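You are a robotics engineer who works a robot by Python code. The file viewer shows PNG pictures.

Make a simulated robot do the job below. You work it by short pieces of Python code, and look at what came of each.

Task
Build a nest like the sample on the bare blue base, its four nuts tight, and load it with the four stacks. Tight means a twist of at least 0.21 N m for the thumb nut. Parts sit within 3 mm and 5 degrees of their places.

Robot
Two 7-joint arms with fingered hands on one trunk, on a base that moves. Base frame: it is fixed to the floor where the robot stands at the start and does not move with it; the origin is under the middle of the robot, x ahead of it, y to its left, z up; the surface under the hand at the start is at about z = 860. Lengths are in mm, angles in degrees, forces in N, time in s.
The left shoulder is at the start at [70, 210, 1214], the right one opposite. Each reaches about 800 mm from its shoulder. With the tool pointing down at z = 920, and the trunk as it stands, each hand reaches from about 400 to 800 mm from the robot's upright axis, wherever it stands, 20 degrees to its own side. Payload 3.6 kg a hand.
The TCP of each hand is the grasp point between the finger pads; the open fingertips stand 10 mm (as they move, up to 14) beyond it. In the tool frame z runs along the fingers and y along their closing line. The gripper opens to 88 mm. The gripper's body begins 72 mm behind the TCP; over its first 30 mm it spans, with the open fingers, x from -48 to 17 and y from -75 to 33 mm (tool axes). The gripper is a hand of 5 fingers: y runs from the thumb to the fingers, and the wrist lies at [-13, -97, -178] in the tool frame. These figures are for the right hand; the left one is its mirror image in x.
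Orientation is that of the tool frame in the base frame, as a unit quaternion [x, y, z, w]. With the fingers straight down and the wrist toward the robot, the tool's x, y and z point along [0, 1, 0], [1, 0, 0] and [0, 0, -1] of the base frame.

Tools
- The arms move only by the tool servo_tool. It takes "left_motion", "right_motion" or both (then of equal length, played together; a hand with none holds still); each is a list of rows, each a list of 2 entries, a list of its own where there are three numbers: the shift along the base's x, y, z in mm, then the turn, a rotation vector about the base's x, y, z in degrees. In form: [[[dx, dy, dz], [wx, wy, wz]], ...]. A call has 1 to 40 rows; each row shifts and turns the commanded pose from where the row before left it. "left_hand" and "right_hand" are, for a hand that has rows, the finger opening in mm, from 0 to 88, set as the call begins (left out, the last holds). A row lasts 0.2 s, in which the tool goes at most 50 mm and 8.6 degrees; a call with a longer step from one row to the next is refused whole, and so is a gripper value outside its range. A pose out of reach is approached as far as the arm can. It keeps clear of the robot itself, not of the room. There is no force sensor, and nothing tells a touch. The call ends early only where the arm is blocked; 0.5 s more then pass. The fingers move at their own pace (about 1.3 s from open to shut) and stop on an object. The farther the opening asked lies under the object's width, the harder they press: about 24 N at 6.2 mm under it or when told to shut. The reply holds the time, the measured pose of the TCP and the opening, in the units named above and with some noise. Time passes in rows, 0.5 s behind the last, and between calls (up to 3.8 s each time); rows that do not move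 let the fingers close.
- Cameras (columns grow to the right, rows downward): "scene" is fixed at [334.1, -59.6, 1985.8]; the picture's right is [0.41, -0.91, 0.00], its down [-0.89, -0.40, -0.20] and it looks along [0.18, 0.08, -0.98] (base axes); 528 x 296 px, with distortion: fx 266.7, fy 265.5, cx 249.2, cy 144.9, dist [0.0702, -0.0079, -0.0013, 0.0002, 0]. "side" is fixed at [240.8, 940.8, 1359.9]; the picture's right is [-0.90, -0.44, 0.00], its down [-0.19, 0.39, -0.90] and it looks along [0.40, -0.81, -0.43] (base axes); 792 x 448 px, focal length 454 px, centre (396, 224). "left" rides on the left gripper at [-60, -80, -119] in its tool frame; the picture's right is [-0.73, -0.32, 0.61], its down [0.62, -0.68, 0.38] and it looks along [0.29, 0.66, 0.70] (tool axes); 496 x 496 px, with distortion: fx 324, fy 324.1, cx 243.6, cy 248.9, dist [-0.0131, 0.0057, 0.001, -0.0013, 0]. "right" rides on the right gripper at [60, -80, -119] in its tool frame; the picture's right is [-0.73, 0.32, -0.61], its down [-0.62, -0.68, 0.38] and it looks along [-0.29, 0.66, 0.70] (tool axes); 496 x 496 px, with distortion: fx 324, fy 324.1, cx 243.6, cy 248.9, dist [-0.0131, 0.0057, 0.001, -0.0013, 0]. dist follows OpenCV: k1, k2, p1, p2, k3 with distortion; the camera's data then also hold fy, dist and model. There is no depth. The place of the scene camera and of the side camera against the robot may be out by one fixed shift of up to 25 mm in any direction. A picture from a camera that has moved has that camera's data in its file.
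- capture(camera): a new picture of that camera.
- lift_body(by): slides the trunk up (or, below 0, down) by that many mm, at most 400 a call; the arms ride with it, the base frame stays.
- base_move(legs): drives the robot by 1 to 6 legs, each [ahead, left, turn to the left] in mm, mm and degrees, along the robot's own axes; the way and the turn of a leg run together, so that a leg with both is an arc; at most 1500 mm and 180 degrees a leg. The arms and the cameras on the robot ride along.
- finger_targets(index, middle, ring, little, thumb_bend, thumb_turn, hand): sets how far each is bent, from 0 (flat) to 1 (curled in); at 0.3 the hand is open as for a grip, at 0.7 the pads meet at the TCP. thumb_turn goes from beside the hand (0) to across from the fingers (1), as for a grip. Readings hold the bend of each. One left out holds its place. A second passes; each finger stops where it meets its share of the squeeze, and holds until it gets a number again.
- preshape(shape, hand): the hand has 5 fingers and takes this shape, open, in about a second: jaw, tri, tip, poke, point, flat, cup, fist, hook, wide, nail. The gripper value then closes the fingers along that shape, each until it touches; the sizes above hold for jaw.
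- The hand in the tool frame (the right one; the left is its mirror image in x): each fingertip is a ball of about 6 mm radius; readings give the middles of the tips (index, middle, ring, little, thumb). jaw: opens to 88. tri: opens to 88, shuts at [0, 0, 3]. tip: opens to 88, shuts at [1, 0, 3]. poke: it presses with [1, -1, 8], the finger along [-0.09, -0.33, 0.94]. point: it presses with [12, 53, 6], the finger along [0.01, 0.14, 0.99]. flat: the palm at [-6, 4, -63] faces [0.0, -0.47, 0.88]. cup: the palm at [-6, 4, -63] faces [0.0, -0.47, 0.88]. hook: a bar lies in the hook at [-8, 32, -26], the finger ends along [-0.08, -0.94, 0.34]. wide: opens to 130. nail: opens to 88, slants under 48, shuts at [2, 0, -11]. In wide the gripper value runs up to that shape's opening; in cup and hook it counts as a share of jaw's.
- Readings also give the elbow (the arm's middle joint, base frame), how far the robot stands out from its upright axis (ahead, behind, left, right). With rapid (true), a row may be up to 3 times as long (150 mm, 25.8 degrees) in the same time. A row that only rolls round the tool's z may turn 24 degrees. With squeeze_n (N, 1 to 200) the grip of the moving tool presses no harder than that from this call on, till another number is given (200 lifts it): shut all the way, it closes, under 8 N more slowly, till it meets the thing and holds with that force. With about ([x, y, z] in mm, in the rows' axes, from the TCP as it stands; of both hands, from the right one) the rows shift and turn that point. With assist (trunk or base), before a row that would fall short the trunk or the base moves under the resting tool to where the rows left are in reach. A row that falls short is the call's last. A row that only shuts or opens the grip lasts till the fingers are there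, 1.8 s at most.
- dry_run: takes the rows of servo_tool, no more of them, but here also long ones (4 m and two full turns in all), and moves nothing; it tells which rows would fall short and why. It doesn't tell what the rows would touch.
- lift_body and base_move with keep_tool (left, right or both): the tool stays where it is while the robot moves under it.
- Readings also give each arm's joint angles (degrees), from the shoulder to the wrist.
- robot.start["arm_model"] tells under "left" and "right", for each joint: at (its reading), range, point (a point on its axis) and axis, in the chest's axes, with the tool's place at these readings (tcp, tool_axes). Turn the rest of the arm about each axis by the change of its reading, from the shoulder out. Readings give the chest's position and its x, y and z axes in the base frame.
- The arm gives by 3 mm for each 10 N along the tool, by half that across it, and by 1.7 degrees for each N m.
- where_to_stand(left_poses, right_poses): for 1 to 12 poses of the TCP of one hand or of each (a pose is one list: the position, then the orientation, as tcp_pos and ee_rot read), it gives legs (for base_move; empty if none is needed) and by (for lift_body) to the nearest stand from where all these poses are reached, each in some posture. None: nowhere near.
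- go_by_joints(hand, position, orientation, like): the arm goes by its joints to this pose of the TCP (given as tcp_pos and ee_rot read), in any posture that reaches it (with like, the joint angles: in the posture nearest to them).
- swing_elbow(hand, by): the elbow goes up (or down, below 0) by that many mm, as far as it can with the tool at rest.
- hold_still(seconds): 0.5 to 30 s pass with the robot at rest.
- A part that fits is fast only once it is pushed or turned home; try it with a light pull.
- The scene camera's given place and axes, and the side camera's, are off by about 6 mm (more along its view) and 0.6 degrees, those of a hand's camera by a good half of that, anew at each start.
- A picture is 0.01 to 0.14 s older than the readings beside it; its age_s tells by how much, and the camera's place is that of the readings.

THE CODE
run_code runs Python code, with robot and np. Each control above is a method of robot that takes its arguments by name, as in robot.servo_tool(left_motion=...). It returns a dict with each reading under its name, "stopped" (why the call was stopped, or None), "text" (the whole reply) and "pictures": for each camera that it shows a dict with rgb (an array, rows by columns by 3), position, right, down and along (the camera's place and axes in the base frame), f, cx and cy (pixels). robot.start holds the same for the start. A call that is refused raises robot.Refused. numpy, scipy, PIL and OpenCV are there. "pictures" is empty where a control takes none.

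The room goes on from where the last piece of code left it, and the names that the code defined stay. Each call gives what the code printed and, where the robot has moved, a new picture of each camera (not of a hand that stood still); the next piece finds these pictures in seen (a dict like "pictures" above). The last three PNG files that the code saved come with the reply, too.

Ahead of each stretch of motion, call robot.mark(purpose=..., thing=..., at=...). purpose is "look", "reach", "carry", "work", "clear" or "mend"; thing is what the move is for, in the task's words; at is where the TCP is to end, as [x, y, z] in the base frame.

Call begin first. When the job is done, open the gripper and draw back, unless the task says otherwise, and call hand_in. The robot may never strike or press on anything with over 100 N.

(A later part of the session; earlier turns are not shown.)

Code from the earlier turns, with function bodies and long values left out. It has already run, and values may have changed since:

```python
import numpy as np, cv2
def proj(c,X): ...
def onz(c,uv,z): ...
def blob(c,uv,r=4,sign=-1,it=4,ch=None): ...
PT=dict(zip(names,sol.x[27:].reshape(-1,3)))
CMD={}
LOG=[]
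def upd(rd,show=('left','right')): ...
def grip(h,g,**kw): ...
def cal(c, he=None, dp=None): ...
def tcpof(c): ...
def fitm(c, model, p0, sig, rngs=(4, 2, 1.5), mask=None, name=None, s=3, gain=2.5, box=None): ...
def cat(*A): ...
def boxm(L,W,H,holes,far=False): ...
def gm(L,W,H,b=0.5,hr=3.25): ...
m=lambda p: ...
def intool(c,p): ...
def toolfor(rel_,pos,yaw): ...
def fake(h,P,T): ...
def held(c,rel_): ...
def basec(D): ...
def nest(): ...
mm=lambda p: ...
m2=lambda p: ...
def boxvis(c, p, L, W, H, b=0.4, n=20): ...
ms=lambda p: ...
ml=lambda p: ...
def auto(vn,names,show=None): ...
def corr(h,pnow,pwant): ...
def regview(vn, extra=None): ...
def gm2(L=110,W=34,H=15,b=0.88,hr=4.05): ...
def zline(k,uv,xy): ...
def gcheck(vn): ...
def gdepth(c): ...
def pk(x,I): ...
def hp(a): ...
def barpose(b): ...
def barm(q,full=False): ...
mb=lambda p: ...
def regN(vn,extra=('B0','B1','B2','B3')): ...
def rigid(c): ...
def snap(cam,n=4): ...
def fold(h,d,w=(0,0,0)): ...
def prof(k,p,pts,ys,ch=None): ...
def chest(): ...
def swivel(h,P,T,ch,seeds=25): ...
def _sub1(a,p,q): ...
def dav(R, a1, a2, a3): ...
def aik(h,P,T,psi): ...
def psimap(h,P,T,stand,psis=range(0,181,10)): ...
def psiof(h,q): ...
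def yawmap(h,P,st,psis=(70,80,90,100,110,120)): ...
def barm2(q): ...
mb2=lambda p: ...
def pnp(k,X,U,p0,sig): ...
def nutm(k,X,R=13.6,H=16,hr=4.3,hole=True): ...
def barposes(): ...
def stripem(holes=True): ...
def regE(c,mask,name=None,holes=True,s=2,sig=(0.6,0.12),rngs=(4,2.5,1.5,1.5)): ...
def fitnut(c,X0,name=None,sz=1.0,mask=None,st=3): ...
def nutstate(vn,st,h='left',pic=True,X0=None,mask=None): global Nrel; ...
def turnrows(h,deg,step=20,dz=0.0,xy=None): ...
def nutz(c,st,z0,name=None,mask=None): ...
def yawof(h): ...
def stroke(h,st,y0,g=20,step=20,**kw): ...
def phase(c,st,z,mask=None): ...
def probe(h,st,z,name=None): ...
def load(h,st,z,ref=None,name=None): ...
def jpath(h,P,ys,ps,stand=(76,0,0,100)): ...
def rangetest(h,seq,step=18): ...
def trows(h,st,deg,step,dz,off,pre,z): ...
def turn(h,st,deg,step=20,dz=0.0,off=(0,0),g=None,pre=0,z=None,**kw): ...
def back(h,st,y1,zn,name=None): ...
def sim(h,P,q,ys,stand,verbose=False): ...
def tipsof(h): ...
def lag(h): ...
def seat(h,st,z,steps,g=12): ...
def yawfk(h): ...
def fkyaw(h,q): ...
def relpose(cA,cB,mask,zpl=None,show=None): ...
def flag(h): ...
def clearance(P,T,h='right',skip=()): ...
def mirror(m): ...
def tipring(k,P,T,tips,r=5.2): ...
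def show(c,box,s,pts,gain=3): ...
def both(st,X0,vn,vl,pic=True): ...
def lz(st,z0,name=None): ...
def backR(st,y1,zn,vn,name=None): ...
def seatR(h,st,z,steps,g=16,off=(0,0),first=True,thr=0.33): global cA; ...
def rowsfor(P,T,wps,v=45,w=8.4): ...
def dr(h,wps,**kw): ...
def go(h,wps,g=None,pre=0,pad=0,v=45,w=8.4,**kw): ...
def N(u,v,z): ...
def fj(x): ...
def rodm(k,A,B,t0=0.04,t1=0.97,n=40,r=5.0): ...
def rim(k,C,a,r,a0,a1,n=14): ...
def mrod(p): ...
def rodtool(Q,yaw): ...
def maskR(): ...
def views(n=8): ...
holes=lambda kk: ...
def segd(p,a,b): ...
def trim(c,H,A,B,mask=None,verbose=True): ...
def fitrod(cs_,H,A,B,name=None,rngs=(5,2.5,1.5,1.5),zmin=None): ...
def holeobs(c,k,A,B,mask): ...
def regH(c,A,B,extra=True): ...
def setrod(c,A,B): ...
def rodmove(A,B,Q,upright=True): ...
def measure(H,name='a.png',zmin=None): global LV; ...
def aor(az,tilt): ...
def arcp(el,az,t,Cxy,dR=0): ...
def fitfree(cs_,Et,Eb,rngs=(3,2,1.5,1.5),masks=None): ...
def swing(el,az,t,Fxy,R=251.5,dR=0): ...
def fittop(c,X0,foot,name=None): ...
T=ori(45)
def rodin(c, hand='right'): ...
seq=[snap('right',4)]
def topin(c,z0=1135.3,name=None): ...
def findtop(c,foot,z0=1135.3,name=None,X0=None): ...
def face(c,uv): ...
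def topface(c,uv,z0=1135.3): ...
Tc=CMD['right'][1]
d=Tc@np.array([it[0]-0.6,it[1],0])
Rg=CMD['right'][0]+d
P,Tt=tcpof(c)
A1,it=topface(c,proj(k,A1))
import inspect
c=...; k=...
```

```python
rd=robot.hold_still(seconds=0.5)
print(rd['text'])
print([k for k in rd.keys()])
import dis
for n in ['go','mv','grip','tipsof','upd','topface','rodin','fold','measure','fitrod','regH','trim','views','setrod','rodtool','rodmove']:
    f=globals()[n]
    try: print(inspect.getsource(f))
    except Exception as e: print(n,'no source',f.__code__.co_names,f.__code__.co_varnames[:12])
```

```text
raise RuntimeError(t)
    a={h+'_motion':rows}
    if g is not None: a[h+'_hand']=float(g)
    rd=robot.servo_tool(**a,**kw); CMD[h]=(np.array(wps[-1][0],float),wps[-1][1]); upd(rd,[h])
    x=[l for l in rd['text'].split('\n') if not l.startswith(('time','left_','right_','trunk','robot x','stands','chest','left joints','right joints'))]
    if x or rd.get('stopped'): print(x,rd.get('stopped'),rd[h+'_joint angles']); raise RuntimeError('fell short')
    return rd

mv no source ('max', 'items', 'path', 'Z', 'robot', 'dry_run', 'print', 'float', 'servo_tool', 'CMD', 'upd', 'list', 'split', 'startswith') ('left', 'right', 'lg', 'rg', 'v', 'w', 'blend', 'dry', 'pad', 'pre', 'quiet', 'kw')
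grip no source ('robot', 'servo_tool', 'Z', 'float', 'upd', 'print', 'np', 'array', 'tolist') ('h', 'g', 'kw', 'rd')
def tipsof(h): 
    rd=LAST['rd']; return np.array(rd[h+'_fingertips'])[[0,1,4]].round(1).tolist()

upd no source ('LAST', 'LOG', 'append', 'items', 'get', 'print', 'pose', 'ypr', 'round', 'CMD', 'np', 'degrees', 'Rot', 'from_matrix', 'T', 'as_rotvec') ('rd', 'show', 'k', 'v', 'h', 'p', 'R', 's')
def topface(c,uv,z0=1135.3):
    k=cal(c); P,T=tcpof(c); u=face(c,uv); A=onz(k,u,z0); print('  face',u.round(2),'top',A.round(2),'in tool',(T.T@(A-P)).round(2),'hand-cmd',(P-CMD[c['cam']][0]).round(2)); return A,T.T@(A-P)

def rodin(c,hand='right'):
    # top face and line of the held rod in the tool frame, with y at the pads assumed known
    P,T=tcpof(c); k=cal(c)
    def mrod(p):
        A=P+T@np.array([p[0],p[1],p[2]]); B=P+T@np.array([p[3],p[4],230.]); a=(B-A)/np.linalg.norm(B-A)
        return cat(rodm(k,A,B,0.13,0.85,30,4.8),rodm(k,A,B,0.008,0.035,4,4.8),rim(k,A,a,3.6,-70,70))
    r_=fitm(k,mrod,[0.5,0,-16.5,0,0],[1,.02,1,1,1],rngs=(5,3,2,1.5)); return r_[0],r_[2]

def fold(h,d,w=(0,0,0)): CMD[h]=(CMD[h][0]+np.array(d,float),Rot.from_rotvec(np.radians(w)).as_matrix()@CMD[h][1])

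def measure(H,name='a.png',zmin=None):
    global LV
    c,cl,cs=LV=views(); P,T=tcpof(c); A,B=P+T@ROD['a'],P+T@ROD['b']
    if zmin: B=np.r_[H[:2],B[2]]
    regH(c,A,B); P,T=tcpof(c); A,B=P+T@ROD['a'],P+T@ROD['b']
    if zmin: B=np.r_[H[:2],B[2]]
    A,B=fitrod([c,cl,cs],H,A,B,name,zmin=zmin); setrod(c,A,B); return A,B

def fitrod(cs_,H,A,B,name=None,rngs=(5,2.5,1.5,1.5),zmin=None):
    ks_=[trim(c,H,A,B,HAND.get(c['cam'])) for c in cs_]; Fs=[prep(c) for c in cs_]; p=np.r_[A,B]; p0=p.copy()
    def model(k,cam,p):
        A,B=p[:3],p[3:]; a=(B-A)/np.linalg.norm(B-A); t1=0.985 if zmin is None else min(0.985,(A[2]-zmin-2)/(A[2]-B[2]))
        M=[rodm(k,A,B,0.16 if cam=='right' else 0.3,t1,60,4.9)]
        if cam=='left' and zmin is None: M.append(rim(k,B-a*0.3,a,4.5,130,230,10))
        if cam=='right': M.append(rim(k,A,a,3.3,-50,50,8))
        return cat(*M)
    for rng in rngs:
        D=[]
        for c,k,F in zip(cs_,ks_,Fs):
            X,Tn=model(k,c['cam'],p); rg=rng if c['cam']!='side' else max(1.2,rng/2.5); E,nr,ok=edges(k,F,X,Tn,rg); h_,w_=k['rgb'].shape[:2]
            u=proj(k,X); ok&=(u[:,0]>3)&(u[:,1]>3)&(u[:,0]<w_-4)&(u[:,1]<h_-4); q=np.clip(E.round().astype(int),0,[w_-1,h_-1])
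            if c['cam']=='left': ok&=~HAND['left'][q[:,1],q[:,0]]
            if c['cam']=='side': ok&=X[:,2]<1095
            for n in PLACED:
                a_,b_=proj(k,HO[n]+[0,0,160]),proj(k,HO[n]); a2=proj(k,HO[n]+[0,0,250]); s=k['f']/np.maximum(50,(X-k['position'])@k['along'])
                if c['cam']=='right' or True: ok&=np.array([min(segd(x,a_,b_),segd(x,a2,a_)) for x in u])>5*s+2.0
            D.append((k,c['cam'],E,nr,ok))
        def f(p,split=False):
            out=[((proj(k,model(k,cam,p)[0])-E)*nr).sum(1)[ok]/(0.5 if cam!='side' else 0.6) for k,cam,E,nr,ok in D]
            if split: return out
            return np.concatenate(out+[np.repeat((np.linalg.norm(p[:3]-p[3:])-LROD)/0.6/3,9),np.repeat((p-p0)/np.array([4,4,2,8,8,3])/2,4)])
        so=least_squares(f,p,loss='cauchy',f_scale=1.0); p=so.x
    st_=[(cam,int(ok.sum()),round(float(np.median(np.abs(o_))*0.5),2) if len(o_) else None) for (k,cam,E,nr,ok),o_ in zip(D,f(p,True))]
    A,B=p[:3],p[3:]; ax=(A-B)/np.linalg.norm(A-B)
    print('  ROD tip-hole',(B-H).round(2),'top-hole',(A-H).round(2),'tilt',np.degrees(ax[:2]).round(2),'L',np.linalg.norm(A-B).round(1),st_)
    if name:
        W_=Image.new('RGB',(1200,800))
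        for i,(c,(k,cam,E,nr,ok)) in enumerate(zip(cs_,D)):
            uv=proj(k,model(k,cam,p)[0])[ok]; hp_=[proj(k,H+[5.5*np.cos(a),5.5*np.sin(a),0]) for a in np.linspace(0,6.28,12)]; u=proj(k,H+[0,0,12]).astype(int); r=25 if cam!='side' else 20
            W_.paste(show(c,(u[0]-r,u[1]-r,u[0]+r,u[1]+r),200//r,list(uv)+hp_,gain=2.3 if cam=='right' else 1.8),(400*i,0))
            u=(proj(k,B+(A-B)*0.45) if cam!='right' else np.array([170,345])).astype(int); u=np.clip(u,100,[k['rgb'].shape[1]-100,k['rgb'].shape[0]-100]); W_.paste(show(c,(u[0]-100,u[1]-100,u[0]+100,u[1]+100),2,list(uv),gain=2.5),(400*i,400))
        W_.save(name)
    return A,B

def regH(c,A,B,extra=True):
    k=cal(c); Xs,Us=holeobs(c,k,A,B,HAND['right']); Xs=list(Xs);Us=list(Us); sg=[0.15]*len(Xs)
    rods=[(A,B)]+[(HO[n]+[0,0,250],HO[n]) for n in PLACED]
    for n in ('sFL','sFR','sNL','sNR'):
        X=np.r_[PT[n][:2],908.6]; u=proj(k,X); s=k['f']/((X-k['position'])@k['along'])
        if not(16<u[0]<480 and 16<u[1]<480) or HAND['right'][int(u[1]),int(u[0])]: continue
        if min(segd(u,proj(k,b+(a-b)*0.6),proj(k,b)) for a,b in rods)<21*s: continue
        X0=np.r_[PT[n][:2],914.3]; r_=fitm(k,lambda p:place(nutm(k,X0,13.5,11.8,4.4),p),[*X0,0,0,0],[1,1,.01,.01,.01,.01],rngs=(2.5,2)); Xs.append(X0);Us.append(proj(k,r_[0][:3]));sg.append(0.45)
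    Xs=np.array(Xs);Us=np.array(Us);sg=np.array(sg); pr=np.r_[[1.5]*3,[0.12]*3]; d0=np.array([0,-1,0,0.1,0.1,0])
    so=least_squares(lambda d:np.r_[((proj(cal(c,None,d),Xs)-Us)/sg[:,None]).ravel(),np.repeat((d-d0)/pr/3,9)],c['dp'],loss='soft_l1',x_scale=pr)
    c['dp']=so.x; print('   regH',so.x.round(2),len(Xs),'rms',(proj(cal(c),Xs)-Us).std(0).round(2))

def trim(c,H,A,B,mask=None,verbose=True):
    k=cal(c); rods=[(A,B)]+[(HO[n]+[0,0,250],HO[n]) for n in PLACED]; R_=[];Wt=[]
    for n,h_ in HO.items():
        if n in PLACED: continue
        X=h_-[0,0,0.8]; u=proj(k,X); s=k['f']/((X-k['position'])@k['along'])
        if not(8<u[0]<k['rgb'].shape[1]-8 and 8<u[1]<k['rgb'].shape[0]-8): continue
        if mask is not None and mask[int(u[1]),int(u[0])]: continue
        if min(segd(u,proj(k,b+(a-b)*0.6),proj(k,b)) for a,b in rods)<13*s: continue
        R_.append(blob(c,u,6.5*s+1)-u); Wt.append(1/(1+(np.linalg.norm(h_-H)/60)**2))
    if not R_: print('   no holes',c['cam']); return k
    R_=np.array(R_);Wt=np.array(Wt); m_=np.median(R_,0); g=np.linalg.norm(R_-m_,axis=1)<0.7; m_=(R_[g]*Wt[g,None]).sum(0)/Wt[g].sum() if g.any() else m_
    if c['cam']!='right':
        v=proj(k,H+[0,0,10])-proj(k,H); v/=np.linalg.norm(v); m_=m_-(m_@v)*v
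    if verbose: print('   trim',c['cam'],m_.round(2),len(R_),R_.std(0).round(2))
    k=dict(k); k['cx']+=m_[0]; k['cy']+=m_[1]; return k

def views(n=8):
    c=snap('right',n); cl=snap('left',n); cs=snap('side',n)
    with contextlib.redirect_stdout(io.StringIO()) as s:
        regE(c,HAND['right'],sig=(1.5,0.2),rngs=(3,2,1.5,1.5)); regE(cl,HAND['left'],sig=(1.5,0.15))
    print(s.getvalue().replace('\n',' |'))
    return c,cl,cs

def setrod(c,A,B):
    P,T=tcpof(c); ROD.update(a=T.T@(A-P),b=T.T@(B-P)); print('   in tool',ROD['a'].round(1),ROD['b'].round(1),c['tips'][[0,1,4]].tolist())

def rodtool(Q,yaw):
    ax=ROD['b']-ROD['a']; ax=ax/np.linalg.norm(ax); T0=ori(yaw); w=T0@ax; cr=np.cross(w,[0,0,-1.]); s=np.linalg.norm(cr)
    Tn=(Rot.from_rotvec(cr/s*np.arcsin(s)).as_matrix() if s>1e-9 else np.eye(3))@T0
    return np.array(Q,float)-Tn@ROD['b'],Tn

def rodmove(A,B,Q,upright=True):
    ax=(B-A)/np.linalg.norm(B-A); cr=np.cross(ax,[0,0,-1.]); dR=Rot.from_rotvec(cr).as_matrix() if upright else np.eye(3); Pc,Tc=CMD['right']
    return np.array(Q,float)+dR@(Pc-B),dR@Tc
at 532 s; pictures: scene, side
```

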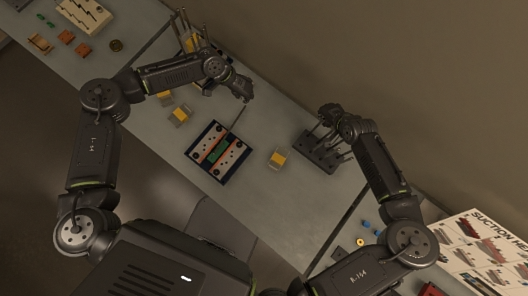

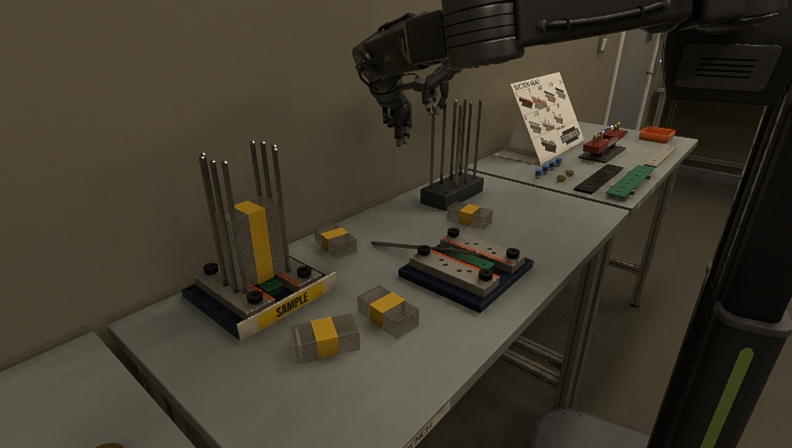

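```python
print(rd['text'])
print([k for k in rd.keys()])
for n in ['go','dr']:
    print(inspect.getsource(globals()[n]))
print(len(LOG))
for l in LOG[-45:]:
    if 'right_fingertips' in l: print(l.get('time'),l.get('right_opening',l.get('right_gripper')),np.array(l['right_fingertips'])[[0,1,4]].round(1).tolist(),[ (k,v) for k,v in l.items() if k.startswith('right') and 'bend' in k])
```

```text
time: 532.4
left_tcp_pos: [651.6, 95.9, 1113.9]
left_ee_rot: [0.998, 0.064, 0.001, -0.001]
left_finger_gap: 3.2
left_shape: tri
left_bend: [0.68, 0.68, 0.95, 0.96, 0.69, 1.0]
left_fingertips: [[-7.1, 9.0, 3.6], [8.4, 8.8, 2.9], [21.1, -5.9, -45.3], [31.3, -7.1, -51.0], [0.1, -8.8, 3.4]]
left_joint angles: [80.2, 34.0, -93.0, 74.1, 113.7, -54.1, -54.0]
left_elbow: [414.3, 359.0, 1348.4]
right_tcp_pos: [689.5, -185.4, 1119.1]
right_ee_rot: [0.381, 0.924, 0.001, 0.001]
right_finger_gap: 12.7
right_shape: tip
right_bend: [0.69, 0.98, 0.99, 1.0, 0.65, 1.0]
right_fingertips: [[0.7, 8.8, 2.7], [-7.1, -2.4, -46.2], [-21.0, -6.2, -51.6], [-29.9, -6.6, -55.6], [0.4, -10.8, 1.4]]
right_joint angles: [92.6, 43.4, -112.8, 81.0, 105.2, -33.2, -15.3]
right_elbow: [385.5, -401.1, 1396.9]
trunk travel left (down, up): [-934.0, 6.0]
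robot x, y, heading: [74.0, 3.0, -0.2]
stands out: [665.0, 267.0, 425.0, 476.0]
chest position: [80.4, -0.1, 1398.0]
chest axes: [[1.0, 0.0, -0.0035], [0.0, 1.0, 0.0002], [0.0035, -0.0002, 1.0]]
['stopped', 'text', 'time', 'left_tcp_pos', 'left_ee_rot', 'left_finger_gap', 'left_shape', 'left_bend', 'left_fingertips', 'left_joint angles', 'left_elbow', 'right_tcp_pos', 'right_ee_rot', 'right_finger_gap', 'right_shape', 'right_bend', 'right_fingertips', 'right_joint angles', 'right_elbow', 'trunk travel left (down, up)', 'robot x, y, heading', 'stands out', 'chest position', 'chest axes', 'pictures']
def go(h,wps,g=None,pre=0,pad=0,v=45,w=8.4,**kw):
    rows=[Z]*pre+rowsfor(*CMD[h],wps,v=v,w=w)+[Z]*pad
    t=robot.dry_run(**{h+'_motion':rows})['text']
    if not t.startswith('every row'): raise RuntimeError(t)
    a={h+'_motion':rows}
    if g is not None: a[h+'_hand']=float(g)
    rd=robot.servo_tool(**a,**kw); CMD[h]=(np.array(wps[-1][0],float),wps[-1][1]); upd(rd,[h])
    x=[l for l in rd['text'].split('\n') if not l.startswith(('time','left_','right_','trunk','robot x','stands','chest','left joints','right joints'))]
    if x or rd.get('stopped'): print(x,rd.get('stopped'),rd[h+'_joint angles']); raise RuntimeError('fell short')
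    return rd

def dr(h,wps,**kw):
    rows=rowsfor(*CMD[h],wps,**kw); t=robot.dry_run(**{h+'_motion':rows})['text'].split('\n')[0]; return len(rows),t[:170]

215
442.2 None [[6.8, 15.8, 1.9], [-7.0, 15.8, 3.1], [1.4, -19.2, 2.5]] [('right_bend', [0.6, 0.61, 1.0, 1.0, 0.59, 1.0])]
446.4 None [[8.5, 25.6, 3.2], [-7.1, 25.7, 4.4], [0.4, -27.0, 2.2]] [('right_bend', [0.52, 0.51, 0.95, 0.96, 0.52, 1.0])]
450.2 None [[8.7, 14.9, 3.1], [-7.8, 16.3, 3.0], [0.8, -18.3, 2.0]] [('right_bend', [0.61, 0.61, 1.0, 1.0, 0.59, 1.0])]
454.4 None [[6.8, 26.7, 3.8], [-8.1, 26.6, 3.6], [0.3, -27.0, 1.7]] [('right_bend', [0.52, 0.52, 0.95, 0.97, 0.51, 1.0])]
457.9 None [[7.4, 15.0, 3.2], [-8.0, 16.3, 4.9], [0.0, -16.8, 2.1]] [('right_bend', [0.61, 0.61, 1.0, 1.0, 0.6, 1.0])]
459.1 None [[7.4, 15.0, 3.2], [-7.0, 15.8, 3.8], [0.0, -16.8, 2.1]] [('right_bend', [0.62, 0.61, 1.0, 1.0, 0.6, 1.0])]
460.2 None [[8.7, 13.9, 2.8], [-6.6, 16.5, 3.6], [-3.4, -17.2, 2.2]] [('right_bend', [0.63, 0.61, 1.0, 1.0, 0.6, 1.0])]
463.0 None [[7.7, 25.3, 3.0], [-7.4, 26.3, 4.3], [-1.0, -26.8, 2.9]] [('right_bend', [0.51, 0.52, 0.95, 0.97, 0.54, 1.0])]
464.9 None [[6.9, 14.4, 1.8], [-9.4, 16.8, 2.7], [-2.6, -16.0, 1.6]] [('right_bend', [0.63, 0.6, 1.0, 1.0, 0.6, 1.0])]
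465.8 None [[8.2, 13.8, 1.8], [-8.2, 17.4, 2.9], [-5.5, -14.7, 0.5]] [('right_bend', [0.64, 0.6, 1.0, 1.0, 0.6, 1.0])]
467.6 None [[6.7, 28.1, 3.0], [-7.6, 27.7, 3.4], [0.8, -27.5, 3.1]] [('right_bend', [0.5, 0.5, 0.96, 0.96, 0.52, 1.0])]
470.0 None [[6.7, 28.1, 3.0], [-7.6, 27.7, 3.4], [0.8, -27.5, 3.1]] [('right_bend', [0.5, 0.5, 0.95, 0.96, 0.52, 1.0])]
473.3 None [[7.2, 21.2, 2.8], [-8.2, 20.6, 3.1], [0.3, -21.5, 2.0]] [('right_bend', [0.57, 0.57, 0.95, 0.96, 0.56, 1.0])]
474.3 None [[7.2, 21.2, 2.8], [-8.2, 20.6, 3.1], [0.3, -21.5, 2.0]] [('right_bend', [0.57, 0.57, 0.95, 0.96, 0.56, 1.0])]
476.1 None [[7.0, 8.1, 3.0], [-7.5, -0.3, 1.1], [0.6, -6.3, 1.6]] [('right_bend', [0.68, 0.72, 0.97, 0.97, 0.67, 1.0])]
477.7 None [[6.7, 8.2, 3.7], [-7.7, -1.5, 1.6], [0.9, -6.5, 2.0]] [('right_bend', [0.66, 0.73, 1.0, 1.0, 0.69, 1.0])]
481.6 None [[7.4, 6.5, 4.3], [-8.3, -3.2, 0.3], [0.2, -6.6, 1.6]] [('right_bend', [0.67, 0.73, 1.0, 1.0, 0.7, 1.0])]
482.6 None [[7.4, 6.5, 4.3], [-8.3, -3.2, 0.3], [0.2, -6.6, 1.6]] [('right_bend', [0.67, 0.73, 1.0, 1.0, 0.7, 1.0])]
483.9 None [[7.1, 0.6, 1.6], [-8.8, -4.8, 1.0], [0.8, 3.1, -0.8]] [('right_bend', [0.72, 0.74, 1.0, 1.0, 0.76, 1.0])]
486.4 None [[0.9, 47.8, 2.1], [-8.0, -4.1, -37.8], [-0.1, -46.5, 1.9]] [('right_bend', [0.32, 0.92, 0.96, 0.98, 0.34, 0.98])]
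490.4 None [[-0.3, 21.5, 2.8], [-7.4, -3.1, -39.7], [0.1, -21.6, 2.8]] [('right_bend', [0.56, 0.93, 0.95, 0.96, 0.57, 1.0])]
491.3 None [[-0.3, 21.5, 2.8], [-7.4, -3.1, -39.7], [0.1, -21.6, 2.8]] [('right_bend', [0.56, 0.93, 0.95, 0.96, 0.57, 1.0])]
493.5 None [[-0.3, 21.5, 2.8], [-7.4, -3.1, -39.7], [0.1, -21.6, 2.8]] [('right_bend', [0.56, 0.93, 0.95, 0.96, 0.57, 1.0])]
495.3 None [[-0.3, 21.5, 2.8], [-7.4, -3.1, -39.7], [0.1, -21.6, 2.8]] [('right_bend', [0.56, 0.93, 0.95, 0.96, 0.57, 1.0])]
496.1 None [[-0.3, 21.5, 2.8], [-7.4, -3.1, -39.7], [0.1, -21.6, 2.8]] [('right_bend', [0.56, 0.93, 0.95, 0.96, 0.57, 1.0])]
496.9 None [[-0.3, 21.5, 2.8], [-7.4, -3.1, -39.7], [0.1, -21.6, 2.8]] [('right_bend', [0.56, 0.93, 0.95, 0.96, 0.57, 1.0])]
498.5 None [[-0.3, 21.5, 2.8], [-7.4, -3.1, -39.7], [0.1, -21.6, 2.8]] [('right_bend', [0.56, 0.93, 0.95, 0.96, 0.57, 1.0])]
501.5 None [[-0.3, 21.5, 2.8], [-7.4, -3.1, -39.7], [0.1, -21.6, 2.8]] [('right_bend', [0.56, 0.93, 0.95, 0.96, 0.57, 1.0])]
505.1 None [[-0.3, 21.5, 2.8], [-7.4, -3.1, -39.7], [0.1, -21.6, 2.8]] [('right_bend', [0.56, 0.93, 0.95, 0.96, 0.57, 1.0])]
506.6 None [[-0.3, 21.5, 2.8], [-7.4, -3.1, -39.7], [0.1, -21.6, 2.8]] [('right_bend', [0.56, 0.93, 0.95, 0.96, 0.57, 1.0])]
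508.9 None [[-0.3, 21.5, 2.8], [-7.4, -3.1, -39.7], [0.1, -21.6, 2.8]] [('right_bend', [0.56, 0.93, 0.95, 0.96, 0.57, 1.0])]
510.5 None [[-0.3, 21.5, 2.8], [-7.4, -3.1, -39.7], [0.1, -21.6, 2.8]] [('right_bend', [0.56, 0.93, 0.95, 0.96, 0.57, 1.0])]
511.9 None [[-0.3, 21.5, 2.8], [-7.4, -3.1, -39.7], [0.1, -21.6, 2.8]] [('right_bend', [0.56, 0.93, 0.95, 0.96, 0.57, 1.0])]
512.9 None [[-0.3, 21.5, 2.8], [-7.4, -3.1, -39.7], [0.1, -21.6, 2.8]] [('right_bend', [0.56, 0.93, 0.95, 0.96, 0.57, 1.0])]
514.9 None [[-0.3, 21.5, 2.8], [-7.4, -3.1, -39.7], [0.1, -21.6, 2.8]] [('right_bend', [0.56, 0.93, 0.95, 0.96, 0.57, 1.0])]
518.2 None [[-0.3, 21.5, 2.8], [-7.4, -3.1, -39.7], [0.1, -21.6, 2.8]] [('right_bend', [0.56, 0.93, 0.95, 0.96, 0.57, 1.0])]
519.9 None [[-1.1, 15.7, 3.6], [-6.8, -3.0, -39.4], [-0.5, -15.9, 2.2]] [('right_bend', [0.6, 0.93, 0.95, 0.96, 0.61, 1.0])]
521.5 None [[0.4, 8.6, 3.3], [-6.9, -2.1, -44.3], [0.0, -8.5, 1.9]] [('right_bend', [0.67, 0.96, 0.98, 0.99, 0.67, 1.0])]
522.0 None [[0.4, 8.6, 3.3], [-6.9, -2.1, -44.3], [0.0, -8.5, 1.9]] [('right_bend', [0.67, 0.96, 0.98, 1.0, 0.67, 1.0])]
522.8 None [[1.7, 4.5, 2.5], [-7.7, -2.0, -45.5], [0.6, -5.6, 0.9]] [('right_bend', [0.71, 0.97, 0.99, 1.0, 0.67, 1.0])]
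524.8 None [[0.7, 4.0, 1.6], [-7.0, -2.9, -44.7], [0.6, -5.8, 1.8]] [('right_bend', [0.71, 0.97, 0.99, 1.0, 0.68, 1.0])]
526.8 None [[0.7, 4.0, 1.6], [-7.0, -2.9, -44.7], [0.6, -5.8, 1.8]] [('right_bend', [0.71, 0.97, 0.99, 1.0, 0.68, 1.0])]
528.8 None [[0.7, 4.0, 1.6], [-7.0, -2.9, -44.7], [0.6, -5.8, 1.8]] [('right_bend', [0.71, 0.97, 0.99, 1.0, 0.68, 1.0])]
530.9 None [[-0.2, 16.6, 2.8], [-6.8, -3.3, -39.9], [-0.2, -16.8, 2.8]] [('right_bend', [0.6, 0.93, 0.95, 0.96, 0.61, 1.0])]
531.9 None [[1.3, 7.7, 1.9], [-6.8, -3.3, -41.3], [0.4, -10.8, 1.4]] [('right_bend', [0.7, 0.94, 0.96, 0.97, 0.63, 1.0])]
at 532 s; pictures: none, as the robot has not moved
```

```python
c=snap('right',8)
k=cal(c); P,T=tcpof(c)
print(c['tips'],P)
tips=np.array(rd['right_fingertips'])[[0,4]]
pts=list(tipring(k,P,T,tips))
im=show(c,(190,250,330,390),6,pts,gain=3)
im.save('a.png')
for l in LOG[-45:]:
    if 'right_fingertips' in l: print(l.get('time'),l.get('right_finger_gap'),l.get('right_shape'),np.array(l['right_fingertips'])[[0,1,4],1].round(1).tolist())
```

```text
[[  1.3   7.7   1.9]
 [ -6.8  -3.3 -41.3]
 [-20.9  -5.8 -47.4]
 [-29.8  -7.2 -52.9]
 [  0.4 -10.8   1.4]] [ 689.45 -185.95 1119.93]
442.2 22.2 tri [15.8, 15.8, -19.2]
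446.4 39.5 tri [25.6, 25.7, -27.0]
450.2 20.6 tri [14.9, 16.3, -18.3]
454.4 39.7 tri [26.7, 26.6, -27.0]
457.9 19.4 tri [15.0, 16.3, -16.8]
459.1 17.6 tri [15.0, 15.8, -16.8]
460.2 18.4 tri [13.9, 16.5, -17.2]
463.0 39.1 tri [25.3, 26.3, -26.8]
464.9 20.2 tri [14.4, 16.8, -16.0]
465.8 19.9 tri [13.8, 17.4, -14.7]
467.6 43.8 tri [28.1, 27.7, -27.5]
470.0 43.5 tri [28.1, 27.7, -27.5]
473.3 30.3 tri [21.2, 20.6, -21.5]
474.3 30.3 tri [21.2, 20.6, -21.5]
476.1 3.4 tri [8.1, -0.3, -6.3]
477.7 0.0 tri [8.2, -1.5, -6.5]
481.6 0.0 tri [6.5, -3.2, -6.6]
482.6 0.0 tri [6.5, -3.2, -6.6]
483.9 0.0 tri [0.6, -4.8, 3.1]
486.4 77.8 tip [47.8, -4.1, -46.5]
490.4 29.4 tip [21.5, -3.1, -21.6]
491.3 29.4 tip [21.5, -3.1, -21.6]
493.5 29.4 tip [21.5, -3.1, -21.6]
495.3 29.4 tip [21.5, -3.1, -21.6]
496.1 29.4 tip [21.5, -3.1, -21.6]
496.9 29.4 tip [21.5, -3.1, -21.6]
498.5 29.4 tip [21.5, -3.1, -21.6]
501.5 29.4 tip [21.5, -3.1, -21.6]
505.1 29.6 tip [21.5, -3.1, -21.6]
506.6 29.6 tip [21.5, -3.1, -21.6]
508.9 29.6 tip [21.5, -3.1, -21.6]
510.5 29.6 tip [21.5, -3.1, -21.6]
511.9 29.6 tip [21.5, -3.1, -21.6]
512.9 29.6 tip [21.5, -3.1, -21.6]
514.9 29.6 tip [21.5, -3.1, -21.6]
518.2 29.6 tip [21.5, -3.1, -21.6]
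519.9 21.6 tip [15.7, -3.0, -15.9]
521.5 7.3 tip [8.6, -2.1, -8.5]
522.0 7.3 tip [8.6, -2.1, -8.5]
522.8 6.3 tip [4.5, -2.0, -5.6]
524.8 3.7 tip [4.0, -2.9, -5.8]
526.8 3.7 tip [4.0, -2.9, -5.8]
528.8 3.7 tip [4.0, -2.9, -5.8]
530.9 20.7 tip [16.6, -3.3, -16.8]
531.9 15.4 tip [7.7, -3.3, -10.8]
at 532 s; pictures: a.png
```

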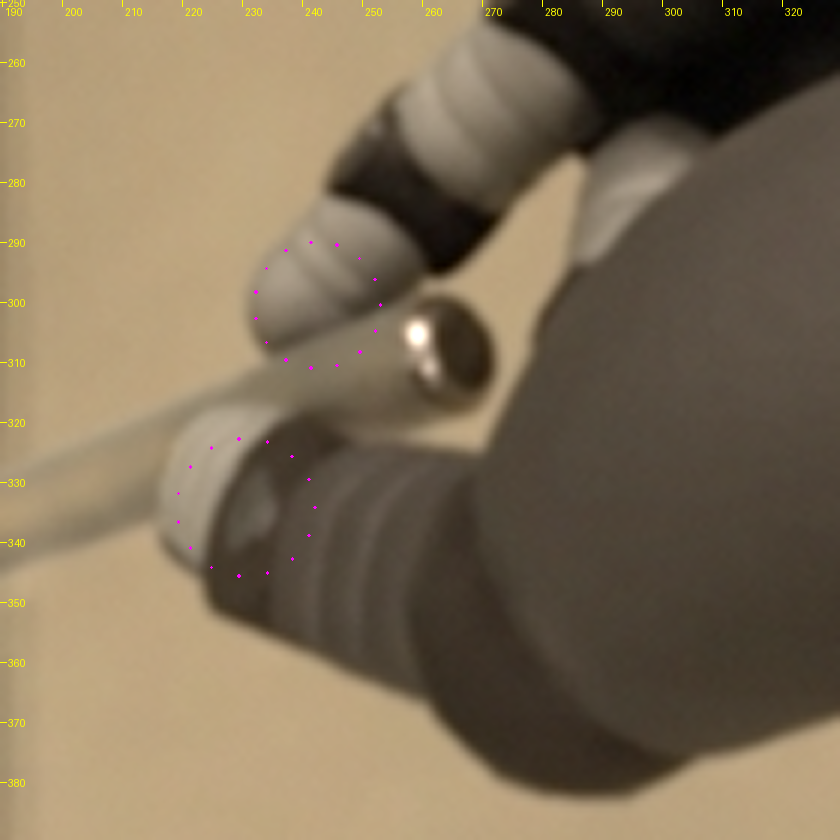

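```python
A,at=topface(c,(264,308))
print(rodin(c))
cl=snap('left',8); cs=snap('side',8)
kl=cal(cl)
u=proj(kl,A); print(u)
im=show(cl,(110,55,200,135),9,[u]+list(tipring(kl,P,T,np.array(rd['right_fingertips'])[[0,4]])),gain=3); im.save('a.png')
ks=cal(cs); u=proj(ks,A)
im=show(cs,(410,70,460,130),14,[u],gain=3); im.save('b.png')
print(PT['fF0'])
```

```text
  face [266.89 307.98] top [ 691.96 -187.27 1135.3 ] in tool [ -2.69   0.85 -15.37] hand-cmd [-1.17  2.25  2.43]
(array([ -1.46,   0.  , -16.32,  -3.56,   3.45]), (81, 0.37))
[139.39  87.21]
[ 689.7  -187.12  904.69]
at 532 s; pictures: a.png, b.png
```

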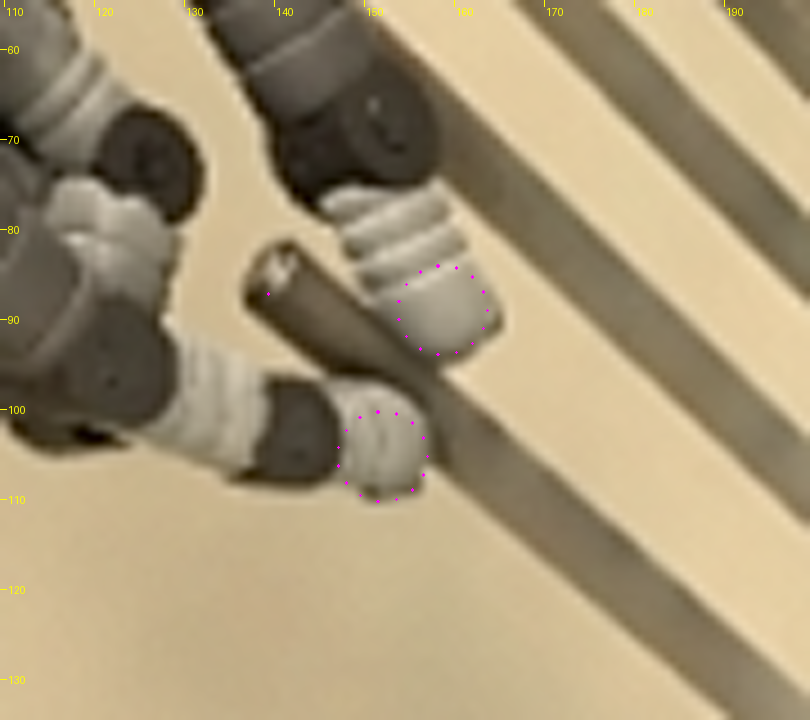

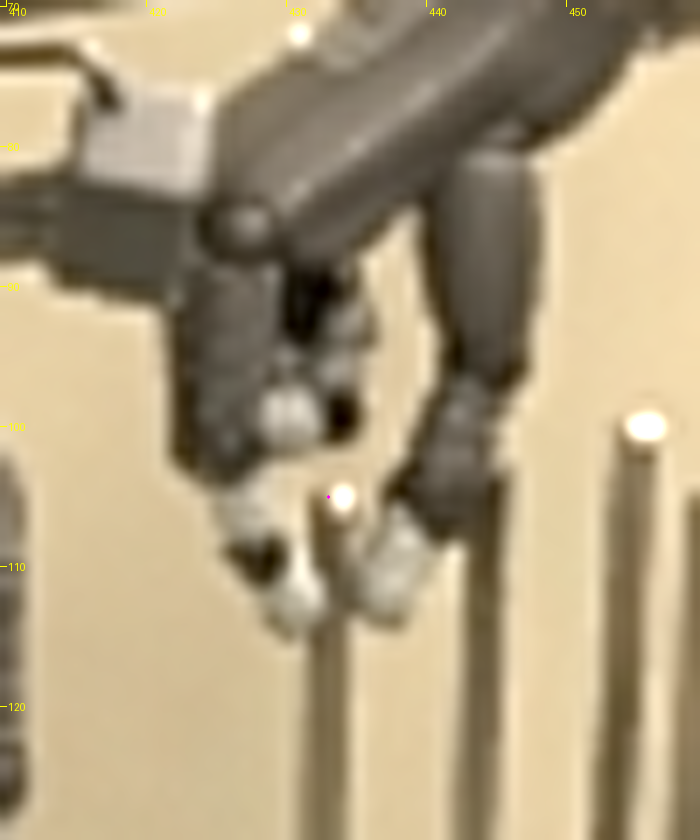

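```python
robot.mark(purpose='reach',thing='rod',at=[691.0,-187.5,1118.5])
P0,T0=CMD['right']
rd=go('right',[(P0+np.array([1.8,-1.8,0]),T0,2)],g=20,pre=1,pad=1)
print(tipsof('right'),rd['right_finger_gap'])
c=snap('right',8)
A,at=topface(c,(264,308)); print(rodin(c))
k=cal(c); P,T=tcpof(c)
im=show(c,(190,250,330,390),6,list(tipring(k,P,T,np.array(rd['right_fingertips'])[[0,4]]))+[proj(k,A)],gain=3); im.save('a.png')
cl=snap('left',8); kl=cal(cl)
im=show(cl,(110,55,200,135),9,[proj(kl,A)]+list(tipring(kl,P,T,np.array(rd['right_fingertips'])[[0,4]])),gain=3); im.save('b.png')
```

```text
t=534.1 right pos [ 691.6 -187.8 1118.3] ypr [45.18  0.15 -0.06] gap 18.5 err [-0.8  2.2  0.8] rot [ 0.06 -0.15  0.18]
[[-0.3, 15.8, 4.0], [-8.4, -2.3, -40.0], [-0.5, -17.2, 2.4]] 18.5
  face [258.81 303.92] top [ 690.13 -187.31 1135.3 ] in tool [  1.98  -0.29 -15.49] hand-cmd [-0.67  1.52  2.31]
(array([  3.23,   0.  , -15.65,  -2.66,   7.14]), (82, 0.3))
at 534 s; pictures: scene, right, side, a.png, b.png
```

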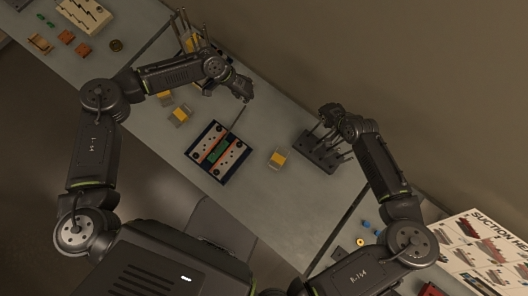

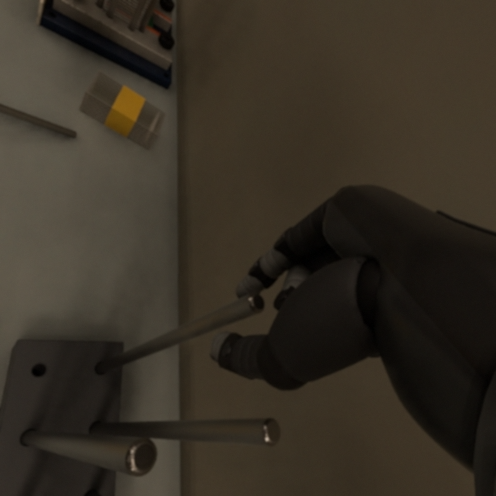

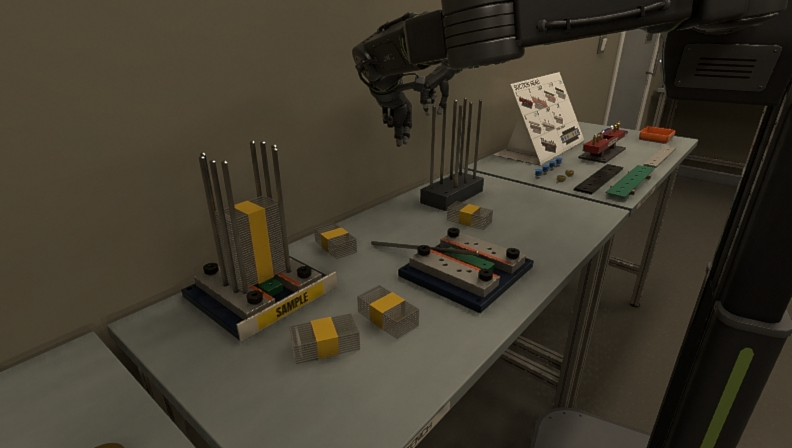

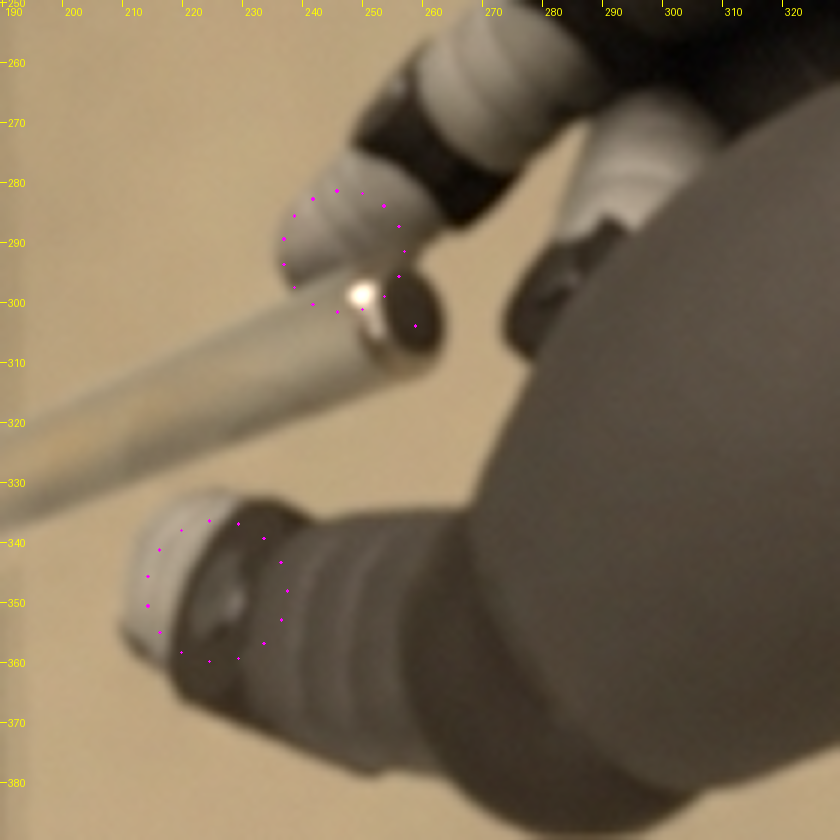

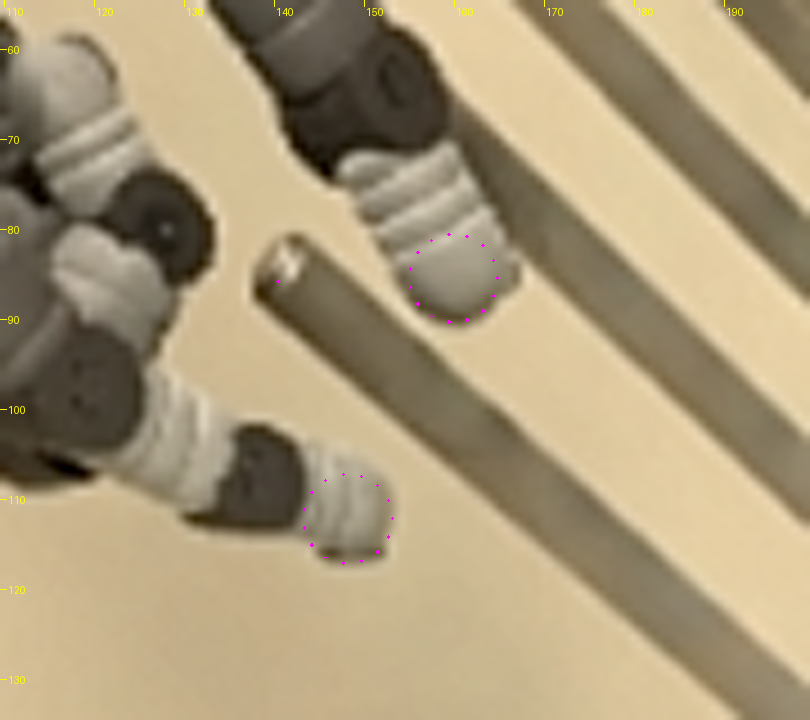

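```python
P0,T0=CMD['right']
rd=go('right',[(P0+np.array([-1.1,0.8,0]),T0,1)],pad=1)
c=snap('right',8)
A,at=topface(c,(261,305))
if abs(at[0]-0.6)<0.7:
    rd=grip('right',2,squeeze_n=14)
    print(tipsof('right'),rd['right_finger_gap'])
    c=snap('right',8)
    A,at=topface(c,(261,305))
k=cal(c); P,T=tcpof(c)
im=show(c,(190,250,330,390),6,list(tipring(k,P,T,np.array(rd['right_fingertips'])[[0,4]]))+[proj(k,A)],gain=3); im.save('a.png')
cl=snap('left',8); kl=cal(cl)
im=show(cl,(110,55,200,135),9,[proj(kl,A)]+list(tipring(kl,P,T,np.array(rd['right_fingertips'])[[0,4]])),gain=3); im.save('b.png')
```

```text
t=534.6 right pos [ 690.4 -187.7 1118.3] ypr [45.18 -0.04  0.11] gap 18.5 err [-0.9  1.5  0.8] rot [0.04 0.11 0.18]
  face [261.92 303.41] top [ 689.81 -186.93 1135.3 ] in tool [  1.07   0.37 -16.32] hand-cmd [-1.    1.28  1.48]
t=536.0 right pos [ 690.5 -187.7 1118.1] ypr [45.18 -0.04  0.11] gap 4.6 err [-0.8  1.5  0.6] rot [0.04 0.11 0.18]
 tips [[2.0, 7.0, 4.5], [-6.4, -2.7, -45.0], [-20.9, -5.6, -51.2], [-30.1, -6.9, -56.5], [-0.1, -9.7, 2.6]]
[[2.0, 7.0, 4.5], [-6.4, -2.7, -45.0], [-0.1, -9.7, 2.6]] 4.6
  face [258.15 304.08] top [ 687.43 -186.95 1135.3 ] in tool [  2.82  -1.31 -16.48] hand-cmd [-0.95  1.21  1.32]
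at 536 s; pictures: scene, right, side, a.png, b.png
```

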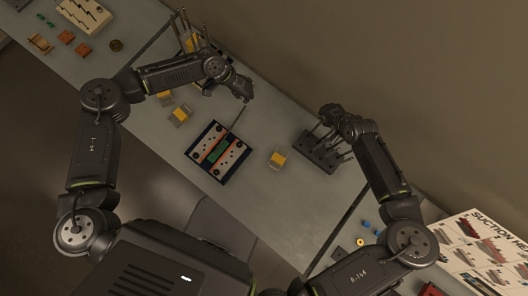

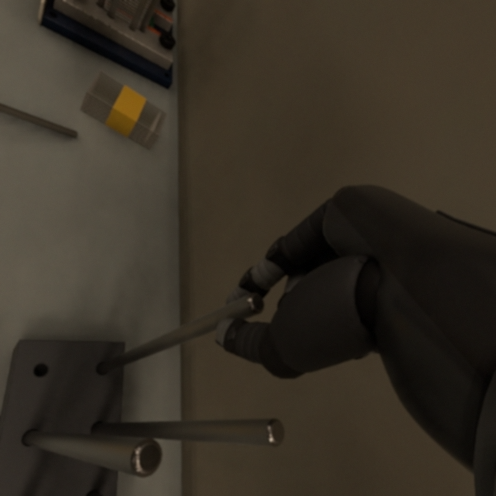

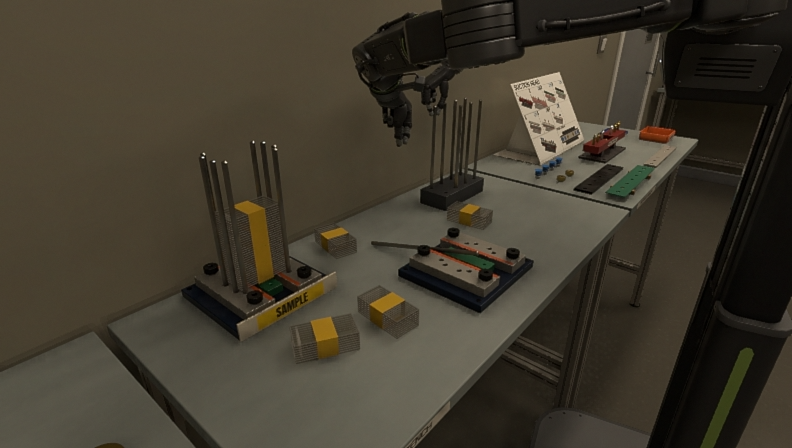

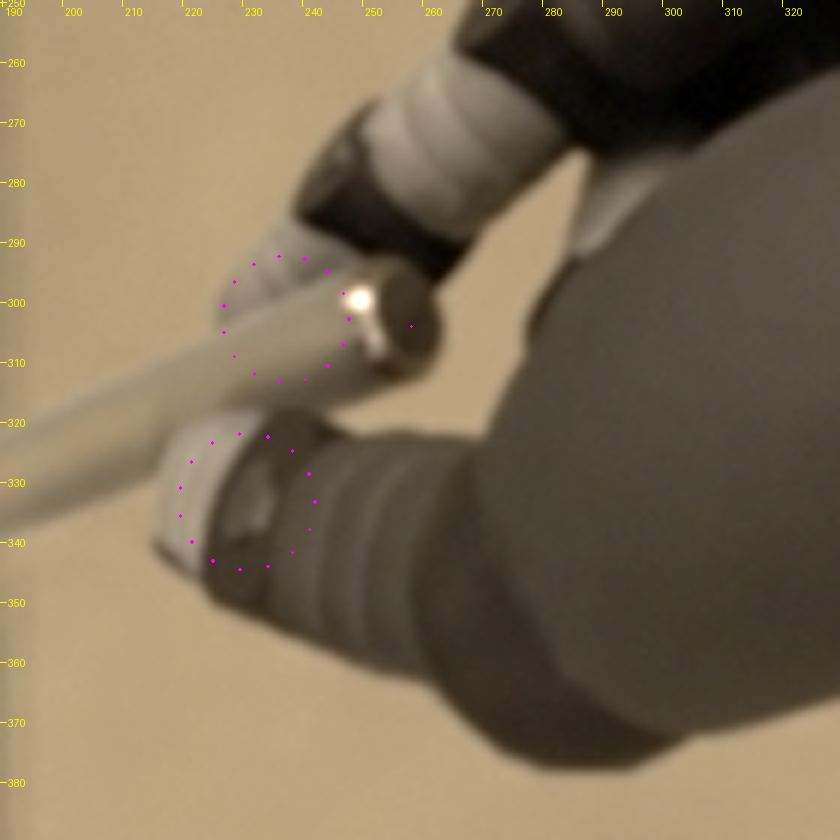

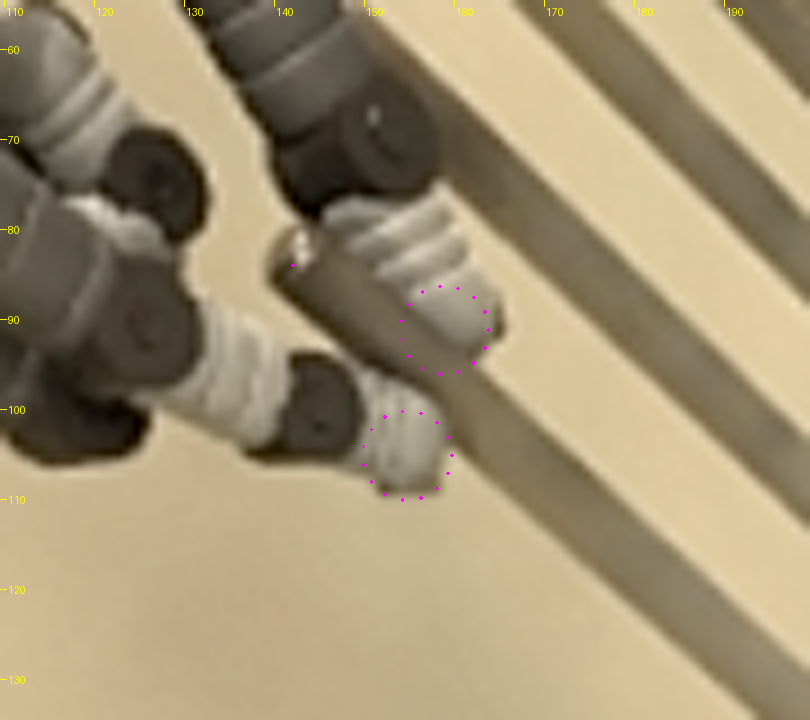

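```python
robot.mark(purpose='reach',thing='rod',at=[690.4,-187.5,1118.5])
rd=robot.finger_targets(index=0.6,middle=0.6,thumb_bend=0.6,hand='right'); upd(rd,['right'])
print(rd['text'])
c=snap('right',8)
A,at=topface(c,(261,305))
k=cal(c); P,T=tcpof(c)
tp=np.array(rd['right_fingertips'])[[0,1,4]]
im=show(c,(190,250,330,390),6,list(tipring(k,P,T,tp))+[proj(k,A)],gain=3); im.save('a.png')
cl=snap('left',8); kl=cal(cl)
im=show(cl,(110,55,200,135),9,[proj(kl,A)]+list(tipring(kl,P,T,tp)),gain=3); im.save('b.png')
```

```text
t=537.4 right pos [ 690.4 -187.7 1118.4] ypr [45.18 -0.04  0.11] gap 20.4 err [-0.9  1.5  0.9] rot [0.04 0.11 0.18]
time: 537.4
left_tcp_pos: [651.6, 95.8, 1113.9]
left_ee_rot: [0.998, 0.064, 0.001, -0.001]
left_finger_gap: 3.2
left_shape: tri
left_bend: [0.68, 0.68, 0.95, 0.96, 0.69, 1.0]
left_fingertips: [[-7.1, 9.0, 3.6], [8.4, 8.8, 2.9], [21.1, -5.9, -45.3], [31.3, -7.1, -51.0], [0.1, -8.8, 3.4]]
left_joint angles: [80.2, 34.0, -93.0, 74.1, 113.7, -54.1, -54.0]
left_elbow: [414.3, 359.0, 1348.4]
right_tcp_pos: [690.4, -187.7, 1118.4]
right_ee_rot: [0.381, 0.924, 0.0, -0.001]
right_finger_gap: 20.4
right_shape: fingers
right_bend: [0.6, 0.84, 1.0, 1.0, 0.6, 1.0]
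right_fingertips: [[4.6, 16.7, 2.9], [-7.5, 2.7, -27.8], [-21.6, -6.4, -51.2], [-30.6, -6.4, -56.7], [-0.9, -18.5, 1.7]]
right_joint angles: [92.3, 43.5, -112.4, 80.5, 105.5, -33.4, -16.0]
right_elbow: [387.0, -399.7, 1395.9]
trunk travel left (down, up): [-934.0, 6.0]
robot x, y, heading: [74.0, 3.0, -0.2]
stands out: [666.0, 267.0, 425.0, 477.0]
chest position: [80.4, -0.2, 1398.0]
chest axes: [[1.0, 0.0, -0.0036], [0.0, 1.0, 0.0003], [0.0036, -0.0003, 1.0]]
  face [262.73 303.02] top [ 690.4  -186.92 1135.3 ] in tool [  0.74   0.83 -16.29] hand-cmd [-0.97  1.19  1.5 ]
at 538 s; pictures: scene, right, side, a.png, b.png
```

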